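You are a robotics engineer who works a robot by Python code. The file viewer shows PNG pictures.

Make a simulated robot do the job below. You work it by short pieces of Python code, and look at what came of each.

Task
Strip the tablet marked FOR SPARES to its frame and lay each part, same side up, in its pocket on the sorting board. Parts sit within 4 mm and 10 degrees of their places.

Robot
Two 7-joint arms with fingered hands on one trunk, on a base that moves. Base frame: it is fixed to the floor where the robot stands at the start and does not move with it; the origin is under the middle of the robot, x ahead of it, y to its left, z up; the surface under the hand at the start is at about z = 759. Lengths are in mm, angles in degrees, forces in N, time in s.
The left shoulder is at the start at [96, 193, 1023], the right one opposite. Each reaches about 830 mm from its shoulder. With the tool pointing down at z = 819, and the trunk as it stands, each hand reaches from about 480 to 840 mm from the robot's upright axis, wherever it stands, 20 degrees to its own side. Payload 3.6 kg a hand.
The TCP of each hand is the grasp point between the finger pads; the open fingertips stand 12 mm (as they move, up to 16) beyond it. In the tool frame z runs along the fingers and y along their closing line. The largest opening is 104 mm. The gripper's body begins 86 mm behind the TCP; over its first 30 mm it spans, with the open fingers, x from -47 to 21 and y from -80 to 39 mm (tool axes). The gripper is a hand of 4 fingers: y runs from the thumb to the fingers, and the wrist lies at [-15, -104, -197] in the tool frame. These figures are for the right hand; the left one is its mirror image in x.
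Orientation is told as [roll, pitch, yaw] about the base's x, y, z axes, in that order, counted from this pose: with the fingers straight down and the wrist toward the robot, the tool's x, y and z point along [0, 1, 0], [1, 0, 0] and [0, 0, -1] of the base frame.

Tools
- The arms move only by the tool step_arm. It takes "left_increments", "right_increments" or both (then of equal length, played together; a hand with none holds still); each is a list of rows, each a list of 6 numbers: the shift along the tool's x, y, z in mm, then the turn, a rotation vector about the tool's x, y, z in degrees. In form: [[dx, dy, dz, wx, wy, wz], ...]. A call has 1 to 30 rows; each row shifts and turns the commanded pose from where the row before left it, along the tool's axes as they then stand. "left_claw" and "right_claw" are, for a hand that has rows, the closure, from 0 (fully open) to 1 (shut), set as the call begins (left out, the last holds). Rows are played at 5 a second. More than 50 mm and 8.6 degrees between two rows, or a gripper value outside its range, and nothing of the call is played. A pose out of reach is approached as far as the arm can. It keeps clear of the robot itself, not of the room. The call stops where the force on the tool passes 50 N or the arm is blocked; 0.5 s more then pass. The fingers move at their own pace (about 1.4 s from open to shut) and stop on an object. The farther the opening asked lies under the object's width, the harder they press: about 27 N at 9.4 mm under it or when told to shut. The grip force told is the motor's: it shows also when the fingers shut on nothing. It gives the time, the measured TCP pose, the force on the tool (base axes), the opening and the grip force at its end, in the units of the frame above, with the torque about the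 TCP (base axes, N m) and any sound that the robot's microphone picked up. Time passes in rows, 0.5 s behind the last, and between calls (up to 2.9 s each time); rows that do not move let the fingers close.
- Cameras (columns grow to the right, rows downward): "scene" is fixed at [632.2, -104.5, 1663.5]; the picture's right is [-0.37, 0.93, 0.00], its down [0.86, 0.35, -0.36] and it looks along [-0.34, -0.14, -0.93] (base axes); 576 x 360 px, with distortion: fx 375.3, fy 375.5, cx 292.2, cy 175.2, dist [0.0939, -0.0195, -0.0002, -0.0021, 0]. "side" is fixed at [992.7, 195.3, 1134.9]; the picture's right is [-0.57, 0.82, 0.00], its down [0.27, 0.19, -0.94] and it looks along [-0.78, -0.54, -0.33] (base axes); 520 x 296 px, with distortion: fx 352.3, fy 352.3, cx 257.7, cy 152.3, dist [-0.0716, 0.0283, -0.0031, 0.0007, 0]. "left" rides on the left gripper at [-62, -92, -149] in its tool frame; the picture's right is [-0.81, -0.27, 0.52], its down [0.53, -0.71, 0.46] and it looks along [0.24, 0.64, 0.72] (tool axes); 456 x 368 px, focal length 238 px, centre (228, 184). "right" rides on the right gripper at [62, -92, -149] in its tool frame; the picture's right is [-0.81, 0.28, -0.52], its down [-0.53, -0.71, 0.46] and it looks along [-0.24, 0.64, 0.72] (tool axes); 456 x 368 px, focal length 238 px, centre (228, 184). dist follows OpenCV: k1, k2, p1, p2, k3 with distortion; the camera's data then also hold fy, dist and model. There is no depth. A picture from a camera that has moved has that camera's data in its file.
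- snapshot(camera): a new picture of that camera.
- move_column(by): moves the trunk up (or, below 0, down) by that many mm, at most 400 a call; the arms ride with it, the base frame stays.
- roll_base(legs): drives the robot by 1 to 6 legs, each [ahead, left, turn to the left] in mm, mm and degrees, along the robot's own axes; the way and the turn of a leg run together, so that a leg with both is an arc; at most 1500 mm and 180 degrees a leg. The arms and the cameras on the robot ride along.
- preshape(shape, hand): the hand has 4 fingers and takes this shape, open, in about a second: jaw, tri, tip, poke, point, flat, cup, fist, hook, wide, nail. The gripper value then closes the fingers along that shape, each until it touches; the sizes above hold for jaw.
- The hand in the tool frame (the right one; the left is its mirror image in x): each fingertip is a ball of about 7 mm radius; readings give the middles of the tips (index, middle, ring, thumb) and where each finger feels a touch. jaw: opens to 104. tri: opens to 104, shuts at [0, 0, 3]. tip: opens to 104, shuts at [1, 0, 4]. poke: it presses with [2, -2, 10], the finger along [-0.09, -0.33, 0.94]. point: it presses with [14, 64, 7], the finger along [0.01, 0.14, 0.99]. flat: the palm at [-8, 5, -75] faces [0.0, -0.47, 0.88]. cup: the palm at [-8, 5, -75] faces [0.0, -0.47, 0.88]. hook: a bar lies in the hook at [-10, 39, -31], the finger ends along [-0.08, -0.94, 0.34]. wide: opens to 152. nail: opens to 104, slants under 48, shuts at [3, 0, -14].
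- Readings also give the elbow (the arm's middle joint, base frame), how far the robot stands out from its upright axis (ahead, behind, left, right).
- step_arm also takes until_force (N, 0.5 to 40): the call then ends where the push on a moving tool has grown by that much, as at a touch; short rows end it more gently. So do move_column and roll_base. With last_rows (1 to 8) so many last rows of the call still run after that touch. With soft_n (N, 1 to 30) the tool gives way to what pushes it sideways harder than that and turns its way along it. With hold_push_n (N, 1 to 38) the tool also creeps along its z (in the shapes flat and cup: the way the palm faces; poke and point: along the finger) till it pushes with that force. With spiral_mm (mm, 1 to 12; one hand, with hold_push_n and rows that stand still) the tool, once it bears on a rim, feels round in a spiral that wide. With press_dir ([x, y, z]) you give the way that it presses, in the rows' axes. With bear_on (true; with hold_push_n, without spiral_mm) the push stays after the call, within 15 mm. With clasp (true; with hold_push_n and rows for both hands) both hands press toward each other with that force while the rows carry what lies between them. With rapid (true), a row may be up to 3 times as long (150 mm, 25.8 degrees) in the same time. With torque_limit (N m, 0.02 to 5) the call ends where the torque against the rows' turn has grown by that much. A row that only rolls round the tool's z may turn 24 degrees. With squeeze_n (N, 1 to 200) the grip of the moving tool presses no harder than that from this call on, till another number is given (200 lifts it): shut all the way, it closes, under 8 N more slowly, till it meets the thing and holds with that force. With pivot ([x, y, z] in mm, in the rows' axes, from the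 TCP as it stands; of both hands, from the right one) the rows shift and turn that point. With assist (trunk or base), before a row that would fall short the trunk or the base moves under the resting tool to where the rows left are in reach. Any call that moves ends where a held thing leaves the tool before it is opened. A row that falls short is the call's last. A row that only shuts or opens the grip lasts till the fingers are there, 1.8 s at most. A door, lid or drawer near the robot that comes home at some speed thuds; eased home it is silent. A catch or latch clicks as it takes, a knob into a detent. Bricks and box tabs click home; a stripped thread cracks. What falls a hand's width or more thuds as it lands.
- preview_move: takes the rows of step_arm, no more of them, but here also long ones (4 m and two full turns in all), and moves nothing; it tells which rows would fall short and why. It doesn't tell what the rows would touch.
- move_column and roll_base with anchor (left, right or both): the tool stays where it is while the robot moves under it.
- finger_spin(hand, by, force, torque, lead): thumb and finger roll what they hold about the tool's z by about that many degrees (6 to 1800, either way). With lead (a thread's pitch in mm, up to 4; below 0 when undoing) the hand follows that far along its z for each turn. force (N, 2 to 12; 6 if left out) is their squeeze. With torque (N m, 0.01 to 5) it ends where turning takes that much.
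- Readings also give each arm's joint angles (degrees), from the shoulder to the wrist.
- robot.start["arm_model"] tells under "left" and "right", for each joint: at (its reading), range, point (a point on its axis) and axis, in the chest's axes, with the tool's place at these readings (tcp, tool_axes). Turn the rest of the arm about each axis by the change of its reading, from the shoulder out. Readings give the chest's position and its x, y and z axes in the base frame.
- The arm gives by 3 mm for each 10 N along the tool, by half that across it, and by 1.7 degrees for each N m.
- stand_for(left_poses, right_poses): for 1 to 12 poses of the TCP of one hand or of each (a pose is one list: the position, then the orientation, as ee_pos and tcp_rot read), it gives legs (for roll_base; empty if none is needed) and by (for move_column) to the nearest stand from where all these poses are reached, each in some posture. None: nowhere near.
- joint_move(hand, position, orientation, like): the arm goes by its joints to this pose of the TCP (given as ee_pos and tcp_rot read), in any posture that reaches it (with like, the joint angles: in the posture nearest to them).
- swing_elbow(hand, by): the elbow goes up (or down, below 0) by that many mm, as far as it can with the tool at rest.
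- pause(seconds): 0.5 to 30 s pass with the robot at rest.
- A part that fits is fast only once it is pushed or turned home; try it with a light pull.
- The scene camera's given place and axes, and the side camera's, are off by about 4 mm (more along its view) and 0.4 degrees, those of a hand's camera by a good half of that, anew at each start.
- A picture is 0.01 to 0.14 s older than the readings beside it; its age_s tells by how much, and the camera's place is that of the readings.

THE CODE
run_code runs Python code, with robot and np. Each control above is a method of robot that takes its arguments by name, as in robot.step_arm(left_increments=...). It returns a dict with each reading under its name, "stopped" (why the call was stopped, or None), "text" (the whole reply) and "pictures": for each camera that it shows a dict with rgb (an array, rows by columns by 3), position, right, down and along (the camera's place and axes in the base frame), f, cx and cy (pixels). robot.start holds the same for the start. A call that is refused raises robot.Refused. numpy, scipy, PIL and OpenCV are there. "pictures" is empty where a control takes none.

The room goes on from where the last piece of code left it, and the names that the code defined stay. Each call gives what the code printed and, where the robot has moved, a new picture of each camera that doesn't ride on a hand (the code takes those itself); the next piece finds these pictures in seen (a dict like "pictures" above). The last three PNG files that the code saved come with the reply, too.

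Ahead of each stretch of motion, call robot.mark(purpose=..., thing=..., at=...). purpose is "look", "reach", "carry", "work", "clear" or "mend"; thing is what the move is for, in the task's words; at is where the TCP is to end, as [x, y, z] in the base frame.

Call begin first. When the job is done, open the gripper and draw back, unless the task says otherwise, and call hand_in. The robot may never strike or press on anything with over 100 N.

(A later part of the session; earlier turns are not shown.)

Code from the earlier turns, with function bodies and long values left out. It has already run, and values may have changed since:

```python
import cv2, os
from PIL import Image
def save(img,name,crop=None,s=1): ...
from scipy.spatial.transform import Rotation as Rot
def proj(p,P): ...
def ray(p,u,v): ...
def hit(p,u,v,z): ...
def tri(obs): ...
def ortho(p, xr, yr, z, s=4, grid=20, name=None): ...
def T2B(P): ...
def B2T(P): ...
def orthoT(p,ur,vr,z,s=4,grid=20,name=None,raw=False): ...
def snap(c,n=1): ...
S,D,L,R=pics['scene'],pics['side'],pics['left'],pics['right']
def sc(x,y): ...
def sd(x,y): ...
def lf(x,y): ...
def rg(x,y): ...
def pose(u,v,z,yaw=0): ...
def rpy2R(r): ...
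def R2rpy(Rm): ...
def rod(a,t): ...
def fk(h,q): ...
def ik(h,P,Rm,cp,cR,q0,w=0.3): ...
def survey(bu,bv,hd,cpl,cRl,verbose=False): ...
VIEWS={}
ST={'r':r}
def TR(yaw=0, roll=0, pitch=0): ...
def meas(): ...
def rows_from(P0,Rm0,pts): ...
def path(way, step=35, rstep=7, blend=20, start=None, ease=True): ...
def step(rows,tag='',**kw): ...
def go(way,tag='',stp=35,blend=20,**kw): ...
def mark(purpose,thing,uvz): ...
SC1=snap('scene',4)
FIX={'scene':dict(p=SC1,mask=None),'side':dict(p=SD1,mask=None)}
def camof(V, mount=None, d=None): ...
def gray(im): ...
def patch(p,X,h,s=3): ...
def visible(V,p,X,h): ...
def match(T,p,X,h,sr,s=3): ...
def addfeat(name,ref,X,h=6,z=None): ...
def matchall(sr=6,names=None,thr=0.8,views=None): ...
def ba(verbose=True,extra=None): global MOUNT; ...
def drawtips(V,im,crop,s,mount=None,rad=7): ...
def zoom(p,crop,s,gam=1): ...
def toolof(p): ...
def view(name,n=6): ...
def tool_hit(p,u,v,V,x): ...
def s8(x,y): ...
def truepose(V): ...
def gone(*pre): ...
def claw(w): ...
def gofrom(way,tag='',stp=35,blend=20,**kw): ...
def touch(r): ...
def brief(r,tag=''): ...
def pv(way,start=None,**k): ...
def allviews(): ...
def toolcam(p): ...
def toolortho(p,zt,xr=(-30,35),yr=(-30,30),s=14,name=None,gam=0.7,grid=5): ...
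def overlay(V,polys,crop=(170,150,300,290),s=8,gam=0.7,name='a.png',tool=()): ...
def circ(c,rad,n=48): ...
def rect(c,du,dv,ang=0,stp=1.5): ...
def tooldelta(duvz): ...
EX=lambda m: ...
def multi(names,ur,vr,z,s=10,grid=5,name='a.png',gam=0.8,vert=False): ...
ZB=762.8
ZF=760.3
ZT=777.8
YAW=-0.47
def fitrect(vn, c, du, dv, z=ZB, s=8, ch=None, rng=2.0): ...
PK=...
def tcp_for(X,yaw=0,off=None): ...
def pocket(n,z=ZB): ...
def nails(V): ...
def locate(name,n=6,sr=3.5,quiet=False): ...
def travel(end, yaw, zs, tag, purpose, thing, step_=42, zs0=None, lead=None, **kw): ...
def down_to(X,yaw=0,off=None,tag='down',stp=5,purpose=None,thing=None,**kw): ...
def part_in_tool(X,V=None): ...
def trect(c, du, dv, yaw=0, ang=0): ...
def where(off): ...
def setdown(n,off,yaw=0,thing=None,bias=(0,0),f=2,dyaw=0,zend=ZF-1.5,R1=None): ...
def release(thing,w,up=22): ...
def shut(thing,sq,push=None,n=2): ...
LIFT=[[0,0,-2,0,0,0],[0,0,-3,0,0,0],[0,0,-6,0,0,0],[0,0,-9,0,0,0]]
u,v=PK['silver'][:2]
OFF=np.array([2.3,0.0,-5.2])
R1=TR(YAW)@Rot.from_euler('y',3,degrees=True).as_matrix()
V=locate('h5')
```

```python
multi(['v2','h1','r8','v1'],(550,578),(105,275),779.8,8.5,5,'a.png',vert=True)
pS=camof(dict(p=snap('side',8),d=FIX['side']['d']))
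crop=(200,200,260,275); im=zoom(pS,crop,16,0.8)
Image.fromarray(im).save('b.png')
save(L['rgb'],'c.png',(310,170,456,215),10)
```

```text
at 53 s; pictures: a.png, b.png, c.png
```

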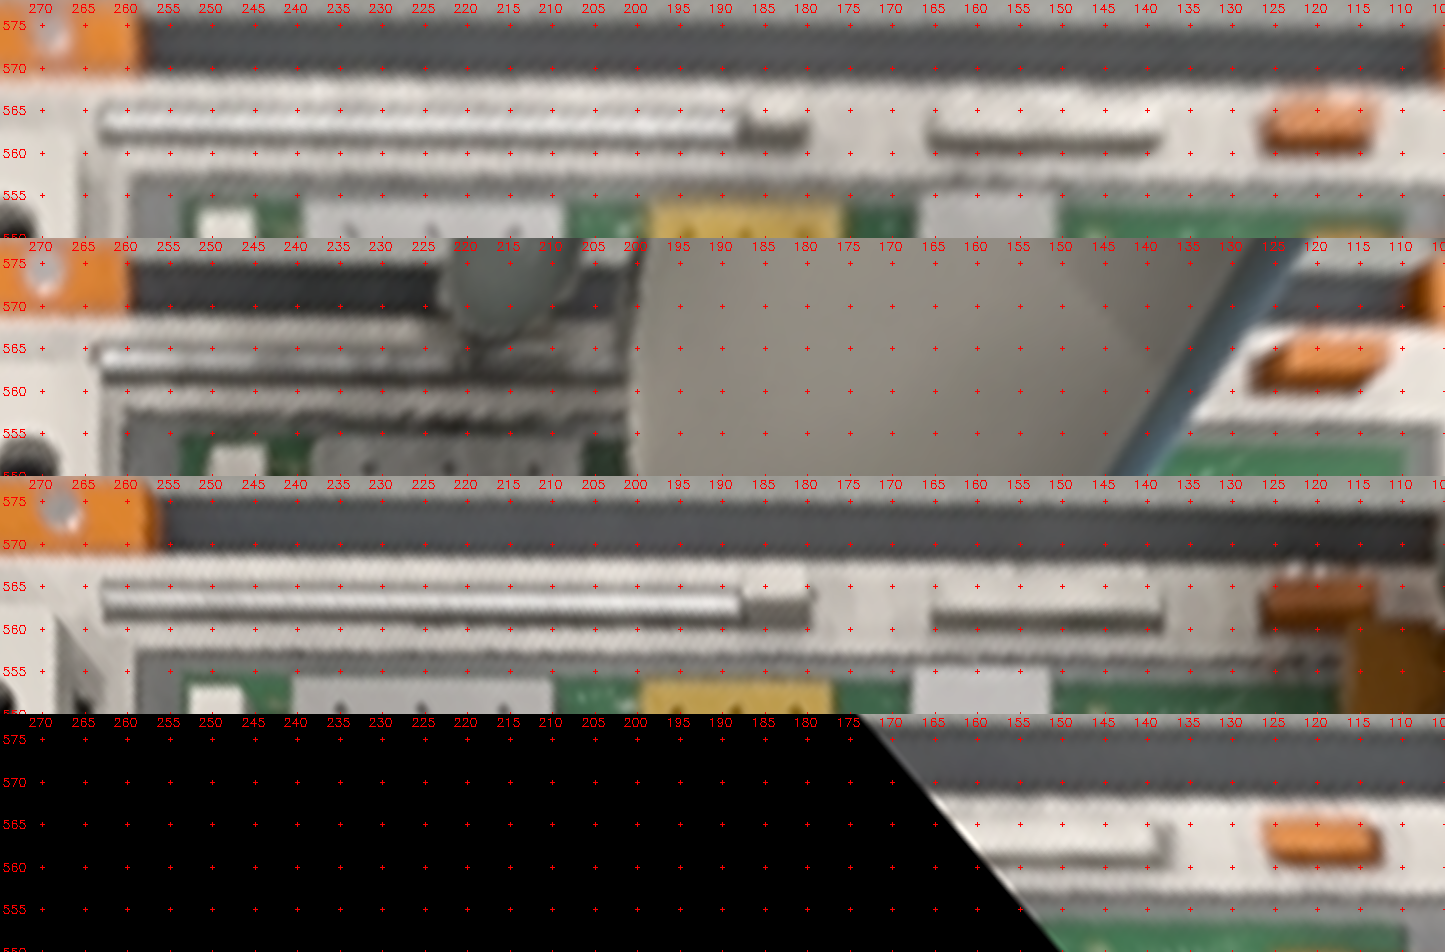

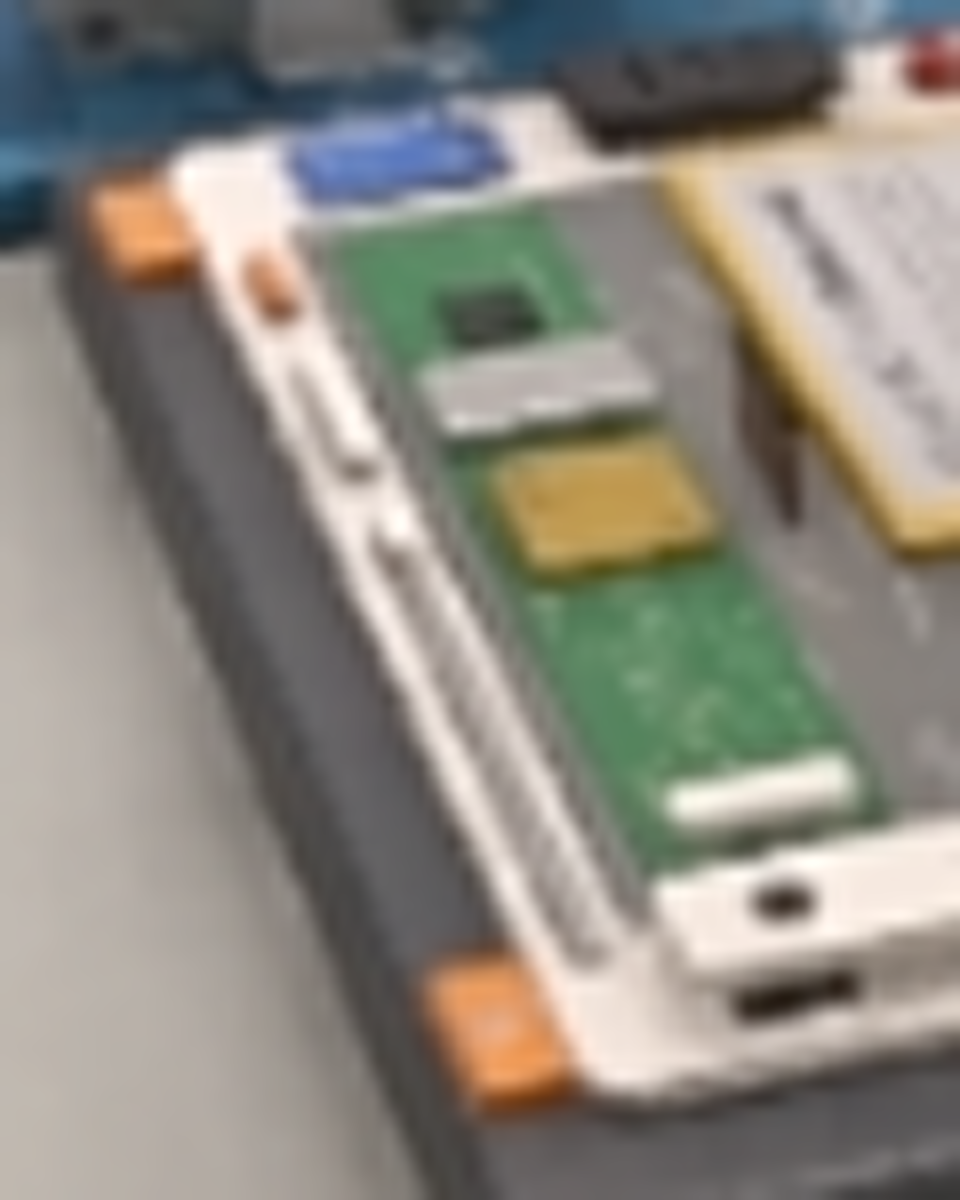

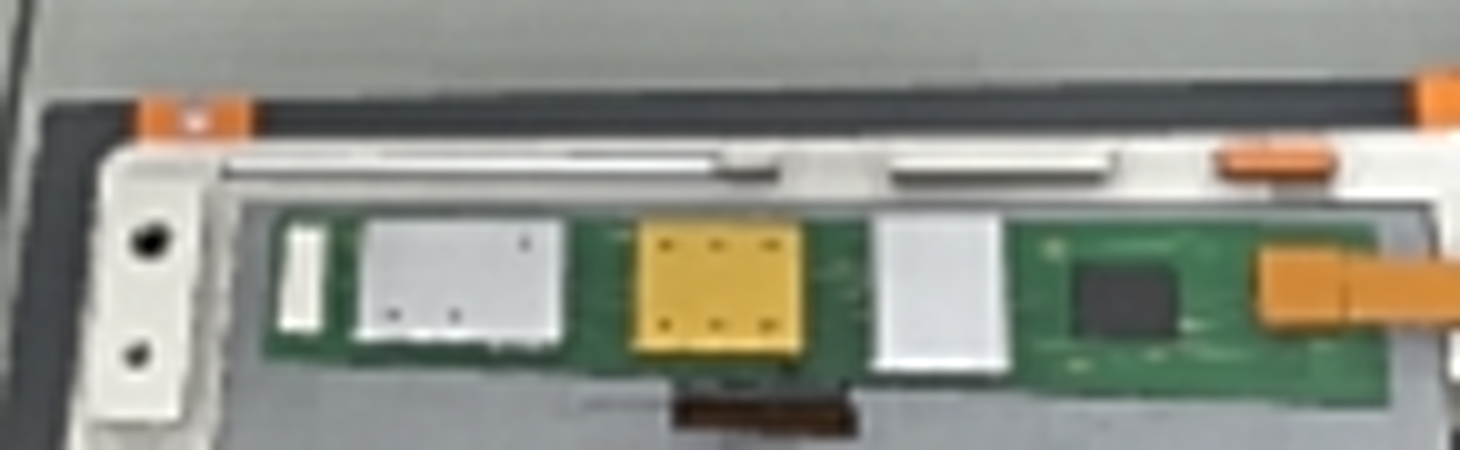

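```python
gone('d_sh1')
release('silver shield',24)
V=locate('h6')
overlay(V,[pocket('silver'),rect((*PK['silver'][:2],ZF+3.9),22,30,YAW)],name='b.png')
r=travel(tcp_for((563,221,787)),0,801,'to aerial','reach','aerial',right_claw=claw(6.5))
V=locate('a1')
overlay(V,[rect((563.5,221.4,779.8),4,83.5,YAW)],tool=nails(V))
multi(['a1'],(520,580),(195,290),779.8,14,5,'c.png')
```

```text
release t 55.2 uvz [533.1  21.3 779. ] rpy [ 3.   0.1 -0.4] F [-0.6  0.1  0.2] w 23.0 grip 0.0 tips [1.6, 18.4, -13.0] [1.6, -20.5, -14.3] touch None 
locate h6 n 18 med 0.12 true [532.9   20.5  778.13] [ 3.05  0.17 -0.42] cam-read [531.8  20.3 778.3] read [533.1  21.3 779. ]
to aerial t 57.3 uvz [562.9 219.5 780. ] rpy [ 0.1 -0.3 -0.3] F [-0.3  0.1 -0.3] w 6.0 grip 0.1 tips [4.1, 10.1, -13.5] [4.1, -12.1, -14.7] touch None 
locate a1 n 8 med 0.22 true [563.19 218.38 780.88] [ 0.24 -0.35 -0.16] cam-read [564.1 219.3 780.3] read [562.9 219.5 780. ]
at 57 s; pictures: scene, side, b.png, a.png, c.png
```

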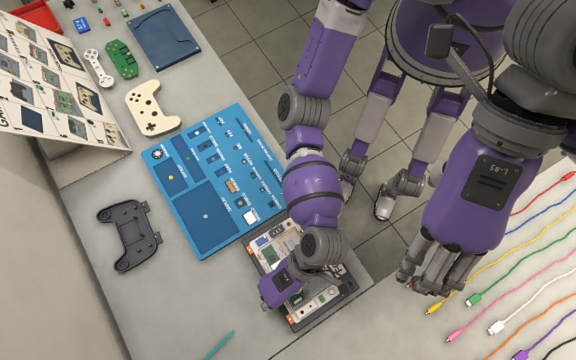

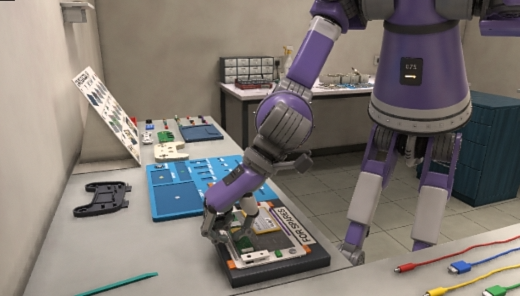

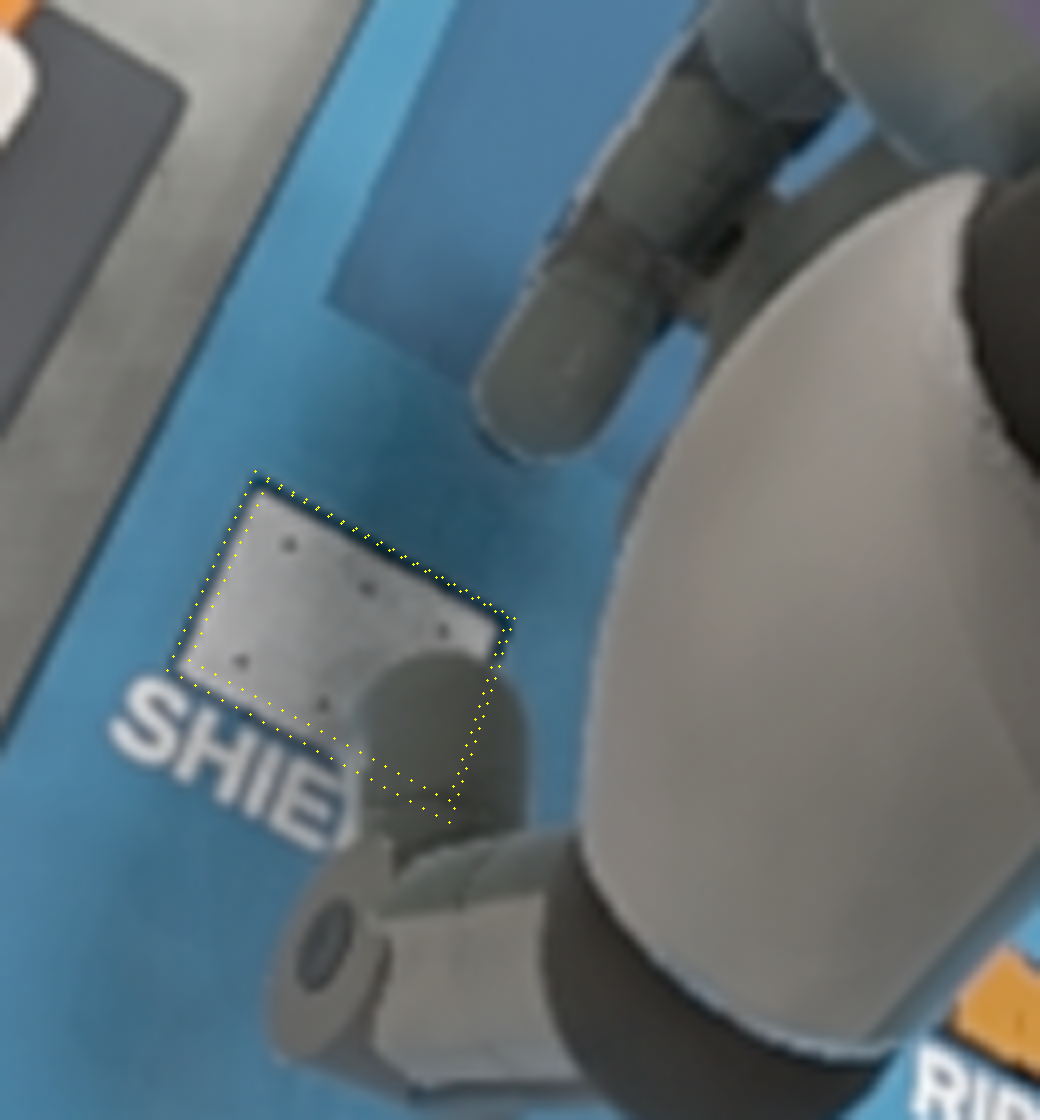

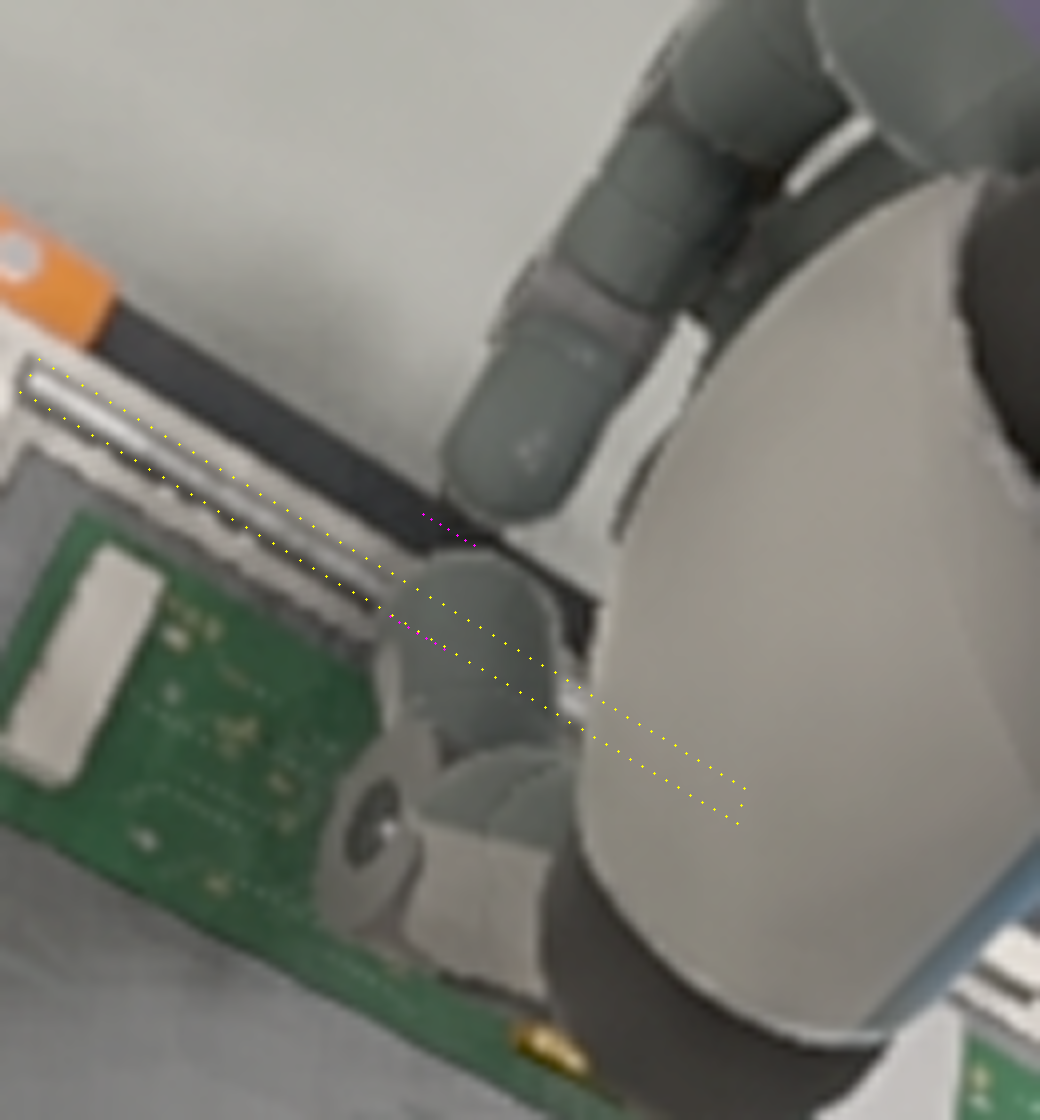

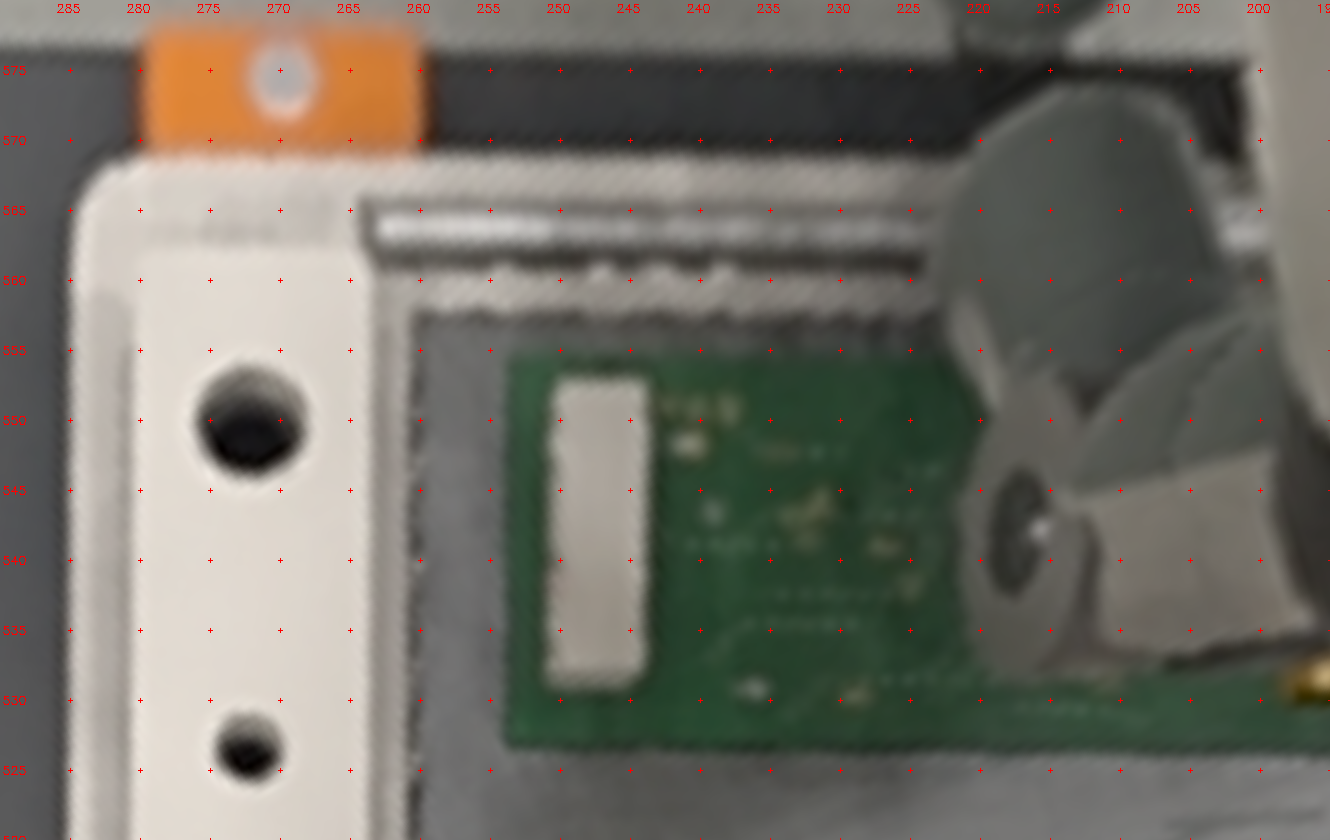

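```python
def pinch_mid():
    t=np.array(ST['r']['right_fingertips']); return np.array([np.clip((t[0,0]+t[3,0])/2,2,3.5),(t[0,1]+t[3,1])/2,-7.0])
def touchdown(X,yaw,thing,zs=None,f=2,off=None,zend=None):
    # centre over X=(u,v,surface), then feel down to the surface
    off=pinch_mid() if off is None else np.asarray(off,float); R1=TR(YAW+yaw); P0,Rm0=ST['true']
    z0=B2T(P0+Rm0@off)[2]; zend=X[2]-2.5 if zend is None else zend
    zs=[z0-1.5]
    while zs[-1]>zend: zs.append(zs[-1]-(3 if zs[-1]>X[2]+5 else 1.2))
    pts=[(T2B([X[0],X[1],z])-R1@off,R1) for z in zs]
    mark('reach',thing,B2T(T2B(X)-R1@off))
    return step(rows_from(P0,Rm0,pts),'touch',until_force=f)
r=touchdown((563.0,221,ZT),0,'aerial')
V=locate('a2'); V['skip']=True; print(where(pinch_mid()))
overlay(V,[rect((563.3,221.4,779.8),4,83.5,YAW)],tool=nails(V))
```

```text
touch t 59.1 uvz [563.5 217.7 772.6] rpy [-0.2 -0.2 -0.7] F [-1.1  0.2  1. ] w 6.0 grip 0.0 tips [4.1, 10.1, -13.5] [4.1, -12.1, -14.7] touch [None, None, None, [3.7, -11.5, -6.6]] STOP stopped in row 7 (right hand): the force on the tool changed by as much as was asked; the commanded pose now l
locate a2 n 7 med 0.12 true [563.59 217.56 771.16] [-0.08 -0.01 -0.67] cam-read [562.5 217.9 771.4] read [563.5 217.7 772.6]
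[562.63 221.08 778.16]
at 59 s; pictures: scene, side, a.png
```

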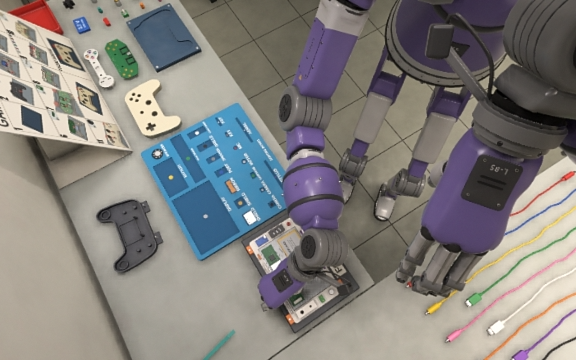

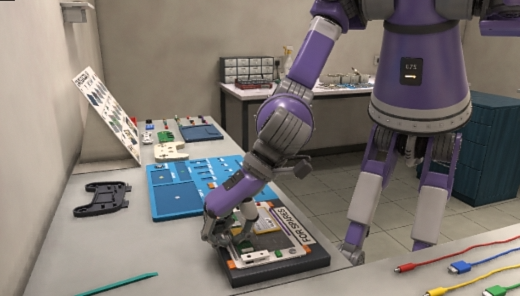

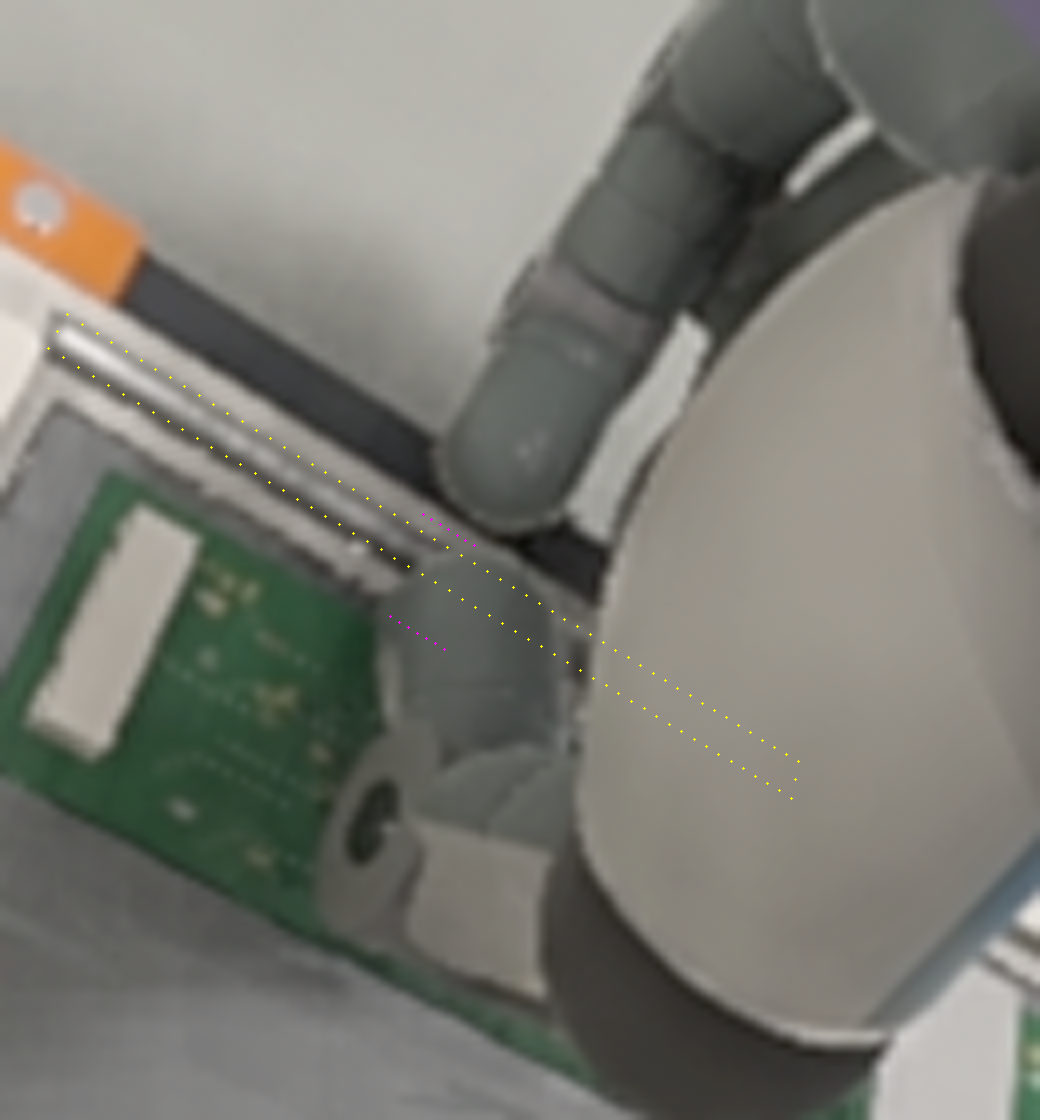

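```python
r=shut('aerial',8,push=3,n=4)
V=locate('a3'); V['skip']=True
OFF=part_in_tool((563.3,221.4,ZT)); print('bottom centre in tool',OFF)
overlay(V,[rect((563.3,221.4,779.8),4,83.5,YAW)],tool=nails(V),name='b.png')
if touch(r) and touch(r)[0] and touch(r)[3]:
    mark('carry','aerial',B2T(ST['true'][0])+[0,0,20])
    r=step(LIFT,'lift'); V=locate('a4')
    overlay(V,[],tool=[trect(OFF+[0,0,-2],4,83.5)])
    save(snap('side',4)['rgb'],'c.png',(195,200,295,280),12)
```

```text
shut t 60.6 uvz [562.4 217.9 771.6] rpy [-0.1 -0.2 -0.7] F [0.  0.1 2. ] w 0.0 grip 7.9 tips [3.9, 3.6, -15.1] [3.1, -7.4, -16.2] touch None 
    {'left_mean force': [-0.01, 0.1, 0.02], 'right_mean force': [-0.49, 0.18, 1.75]}
locate a3 n 7 med 0.14 true [563.43 217.72 770.7 ] [-0.07 -0.02 -0.71] cam-read [562.7 217.7 770.2] read [562.4 217.9 771.6]
bottom centre in tool [ 3.66567319 -0.17354917 -7.10456944]
at 61 s; pictures: scene, side, b.png
```

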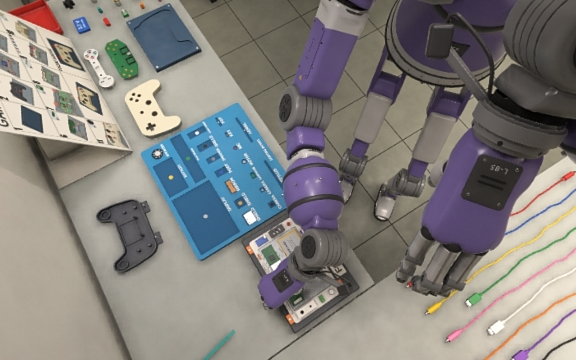

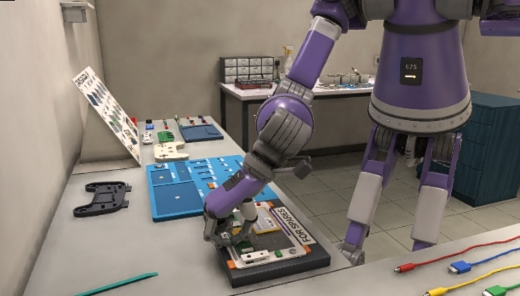

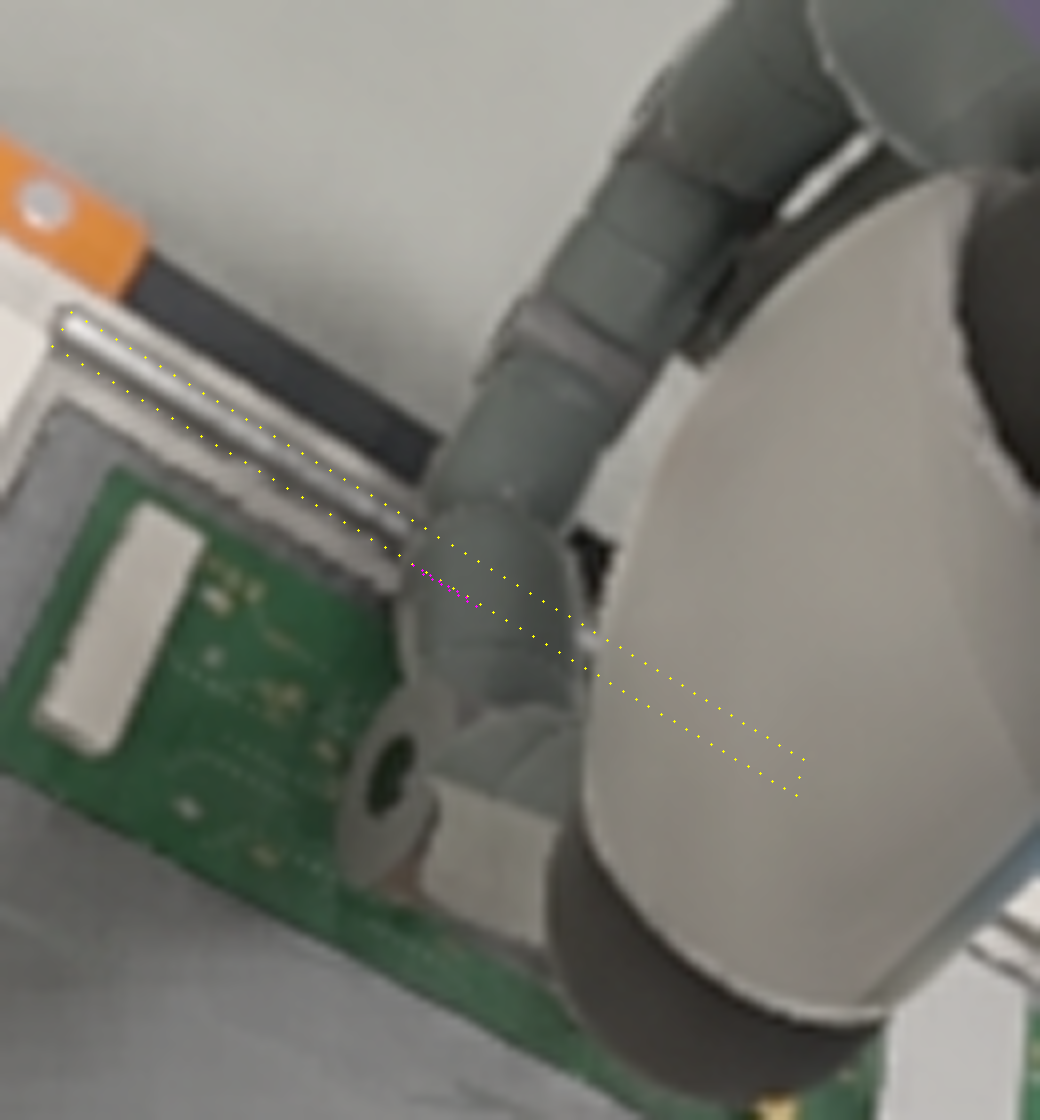

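```python
mark('carry','aerial',B2T(ST['true'][0])+[0,0,20])
r=step(LIFT,'lift'); V=locate('a4')
overlay(V,[rect((563.3,221.4,779.8),4,83.5,YAW)],tool=[trect(OFF+[0,0,-2],4,83.5)],crop=(150,150,300,290))
save(snap('side',4)['rgb'],'c.png',(195,200,295,280),12)
```

```text
lift t 61.8 uvz [562.7 217.2 789.3] rpy [-0.1 -0.2 -0.7] F [ 0.2 -0.4  0.8] w 0.0 grip 8.1 tips [4.7, 4.0, -15.0] [2.7, -5.9, -15.4] touch None 
locate a4 n 8 med 0.25 true [563.38 217.11 789.96] [-0.07 -0.04 -0.69] cam-read [562.8 217.2 789.6] read [562.7 217.2 789.3]
at 62 s; pictures: scene, side, a.png, c.png
```

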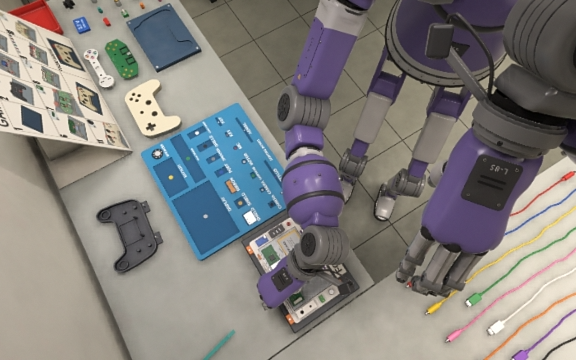

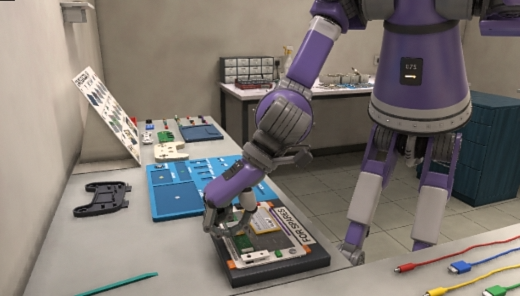

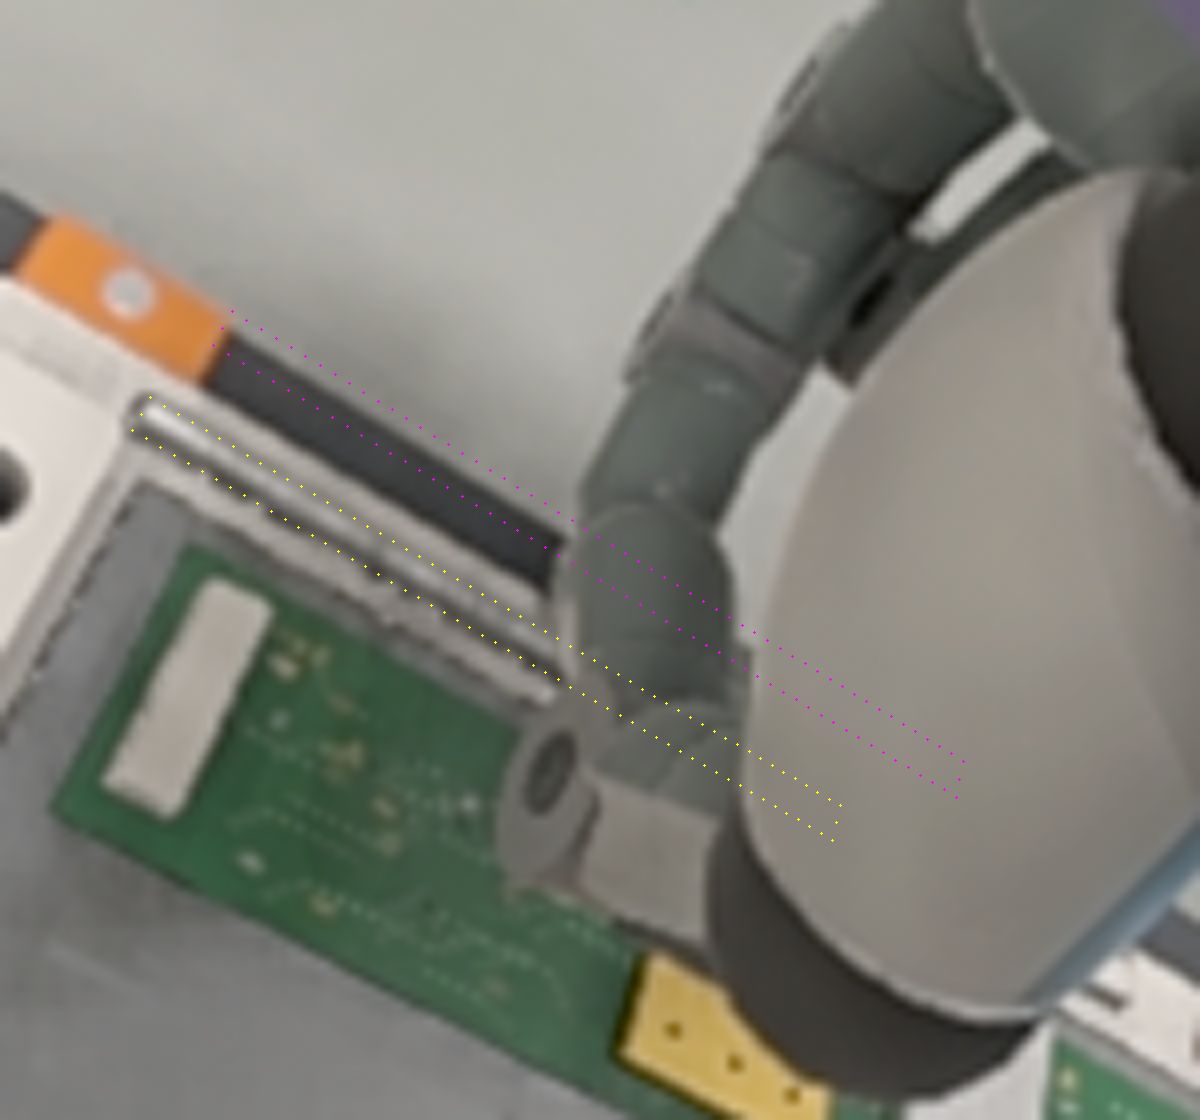

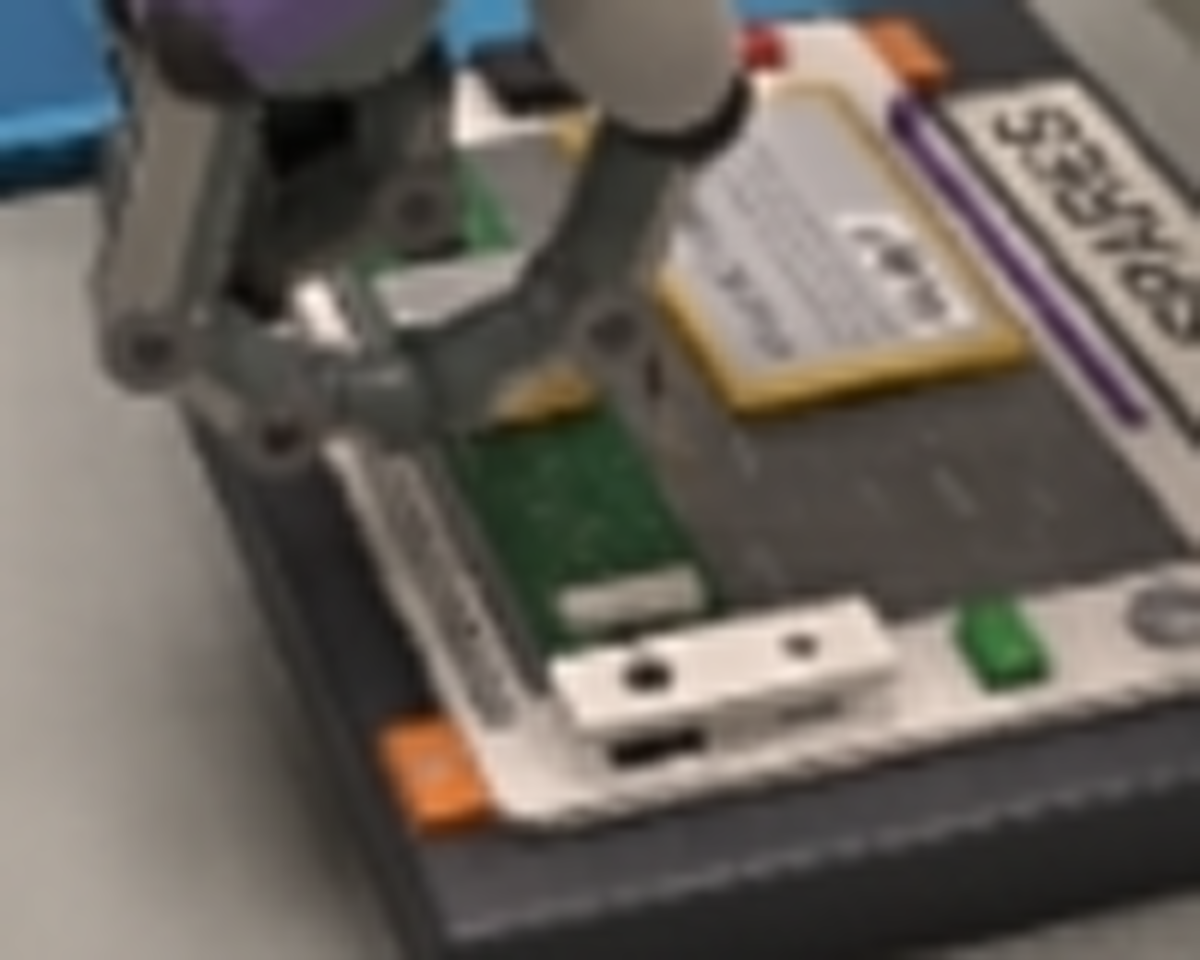

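```python
import matplotlib
```

```text
Traceback (most recent call last):
  File "code50", line 2, in <module>
    import matplotlib
ModuleNotFoundError: No module named 'matplotlib'
at 62 s; pictures: none, as the robot has not moved
```

```python
def profile(p,ur,vr,z,s=10):
    xs=np.arange(ur[0],ur[1],1/s); ys=np.arange(vr[0],vr[1],0.5); X,Y=np.meshgrid(xs,ys); X=X+(Y-221)*0.0082
    uv=proj(p,T2B(np.stack([X,Y,np.full_like(X,z)],-1))).astype(np.float32)
    im=cv2.remap(p['rgb'].astype(np.float32),uv[...,0],uv[...,1],cv2.INTER_CUBIC)
    return xs,im.mean(0).mean(1)
def plot(curves,name,W=1300,H=230):
    out=[]
    for lab,xs,ys in curves:
        im=np.full((H,W,3),255,np.uint8); fx=lambda x:int((x-xs[0])/(xs[-1]-xs[0])*(W-1))
        for x in np.arange(np.ceil(xs[0]),xs[-1]): cv2.line(im,(fx(x),0),(fx(x),H),(220,220,220),1); cv2.putText(im,str(int(x)),(fx(x)-12,H-4),0,0.35,(0,0,0),1)
        pts=np.array([[fx(x),int(H-20-(y-ys.min())/(np.ptp(ys)+1e-6)*(H-35))] for x,y in zip(xs,ys)]); cv2.polylines(im,[pts],False,(200,0,0),2); cv2.putText(im,lab,(5,15),0,0.5,(0,0,200),1); out.append(im)
    Image.fromarray(np.vstack(out)).save(name)
cv=[]
for lab,p,vr in [('v2',camof(VIEWS['v2']),(200,255)),('a4',camof(VIEWS['a4']),(235,255)),('a3',camof(VIEWS['a3']),(235,255)),('a2',camof(VIEWS['a2']),(235,255)),('side',pS,(200,250)),('scene',camof(dict(p=SC1,d=FIX['scene']['d'])),(200,255))]:
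    c=B2T(p['position']); cv.append(('%s slope %.2f'%(lab,(563.5-c[0])/(c[2]-ZT)),*profile(p,(550,578),vr,ZT)))
plot(cv,'a.png',H=190)
multi(['a2','a3','a4'],(550,578),(215,275),ZT,16,5,'b.png',vert=True)
```

```text
Traceback (most recent call last):
  File "code51", line 18, in <module>
    multi(['a2','a3','a4'],(550,578),(215,275),ZT,16,5,'b.png',vert=True)
    ~~~~~^^^^^^^^^^^^^^^^^^^^^^^^^^^^^^^^^^^^^^^^^^^^^^^^^^^^^^^^^^^^^^^^
  File "code30", line 17, in multi
    V=allviews()[k]; p=camof(V); p['rgb']=(255*(p['rgb']/255.)**gam).astype(np.uint8)
      ~~~~~~~~~~^^^
KeyError: 'a2'
at 62 s; pictures: a.png
```

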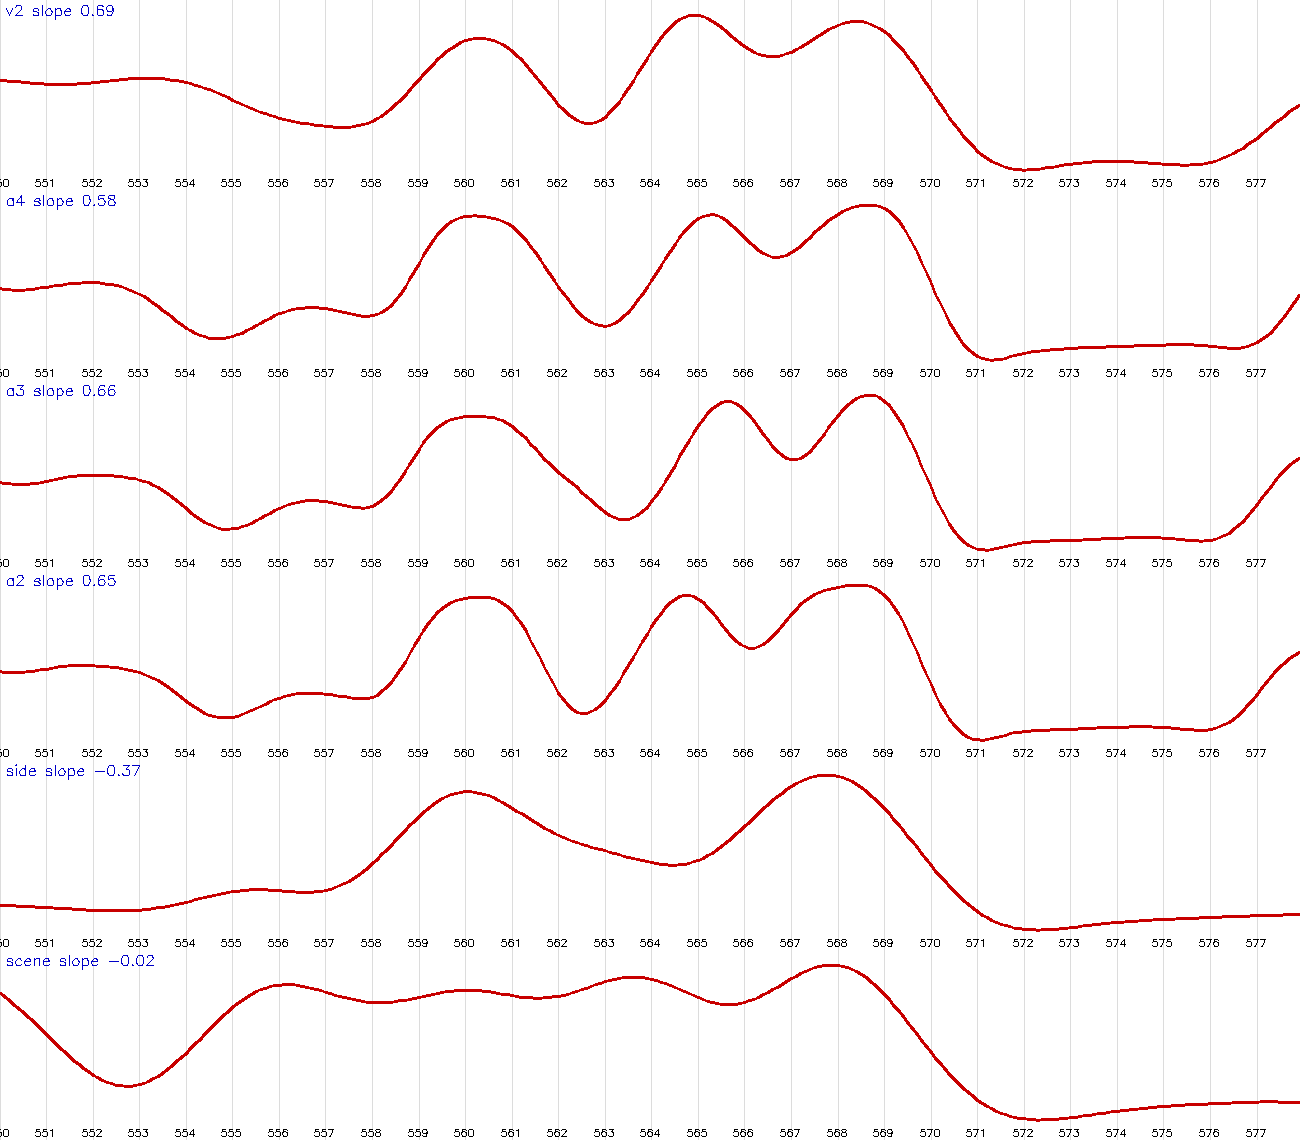

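```python
def multi(names,ur,vr,z,s=10,grid=5,name='a.png',gam=0.8,vert=False):
    ims=[]
    for k in names:
        V={**VIEWS,**FIX}[k]; p=camof(V); p['rgb']=(255*(p['rgb']/255.)**gam).astype(np.uint8)
        ims.append(orthoT(p,ur,vr,z,s,grid))
    Image.fromarray((np.vstack if vert else np.hstack)(ims)).save(name)
P0,Rm0=ST['true']
way=[((556,208,800),TR(YAW+25)),((545,190,798),TR(YAW+85)),(tcp_for((540.6,188.2,791),90),TR(YAW+90))]
rows=pv(way,step=40,blend=8)
mark('reach','gold shield',way[-1][0])
r=step(rows,'to gold',right_claw=claw(23))
V=locate('g1')
overlay(V,[rect((540.6,187.7,783.4),22,22,YAW)],tool=nails(V))
save(V['p']['rgb'],'b.png',None,2.5)
multi(['g1'],(490,575),(135,230),783.4,13,5,'c.png')
```

```text
15 every row is in reach
to gold t 65.2 uvz [545.  188.6 785.3] rpy [-0.2  0.  89.6] F [0.  0.3 0.7] w 21.8 grip 0.0 tips [1.9, 19.3, -13.1] [3.2, -18.9, -15.3] touch None 
locate g1 n 13 med 0.08 true [544.02 188.33 784.73] [-1.100e-01  3.000e-02  8.957e+01] cam-read [544.5 188.5 784.3] read [545.  188.6 785.3]
at 65 s; pictures: scene, side, a.png, b.png, c.png
```

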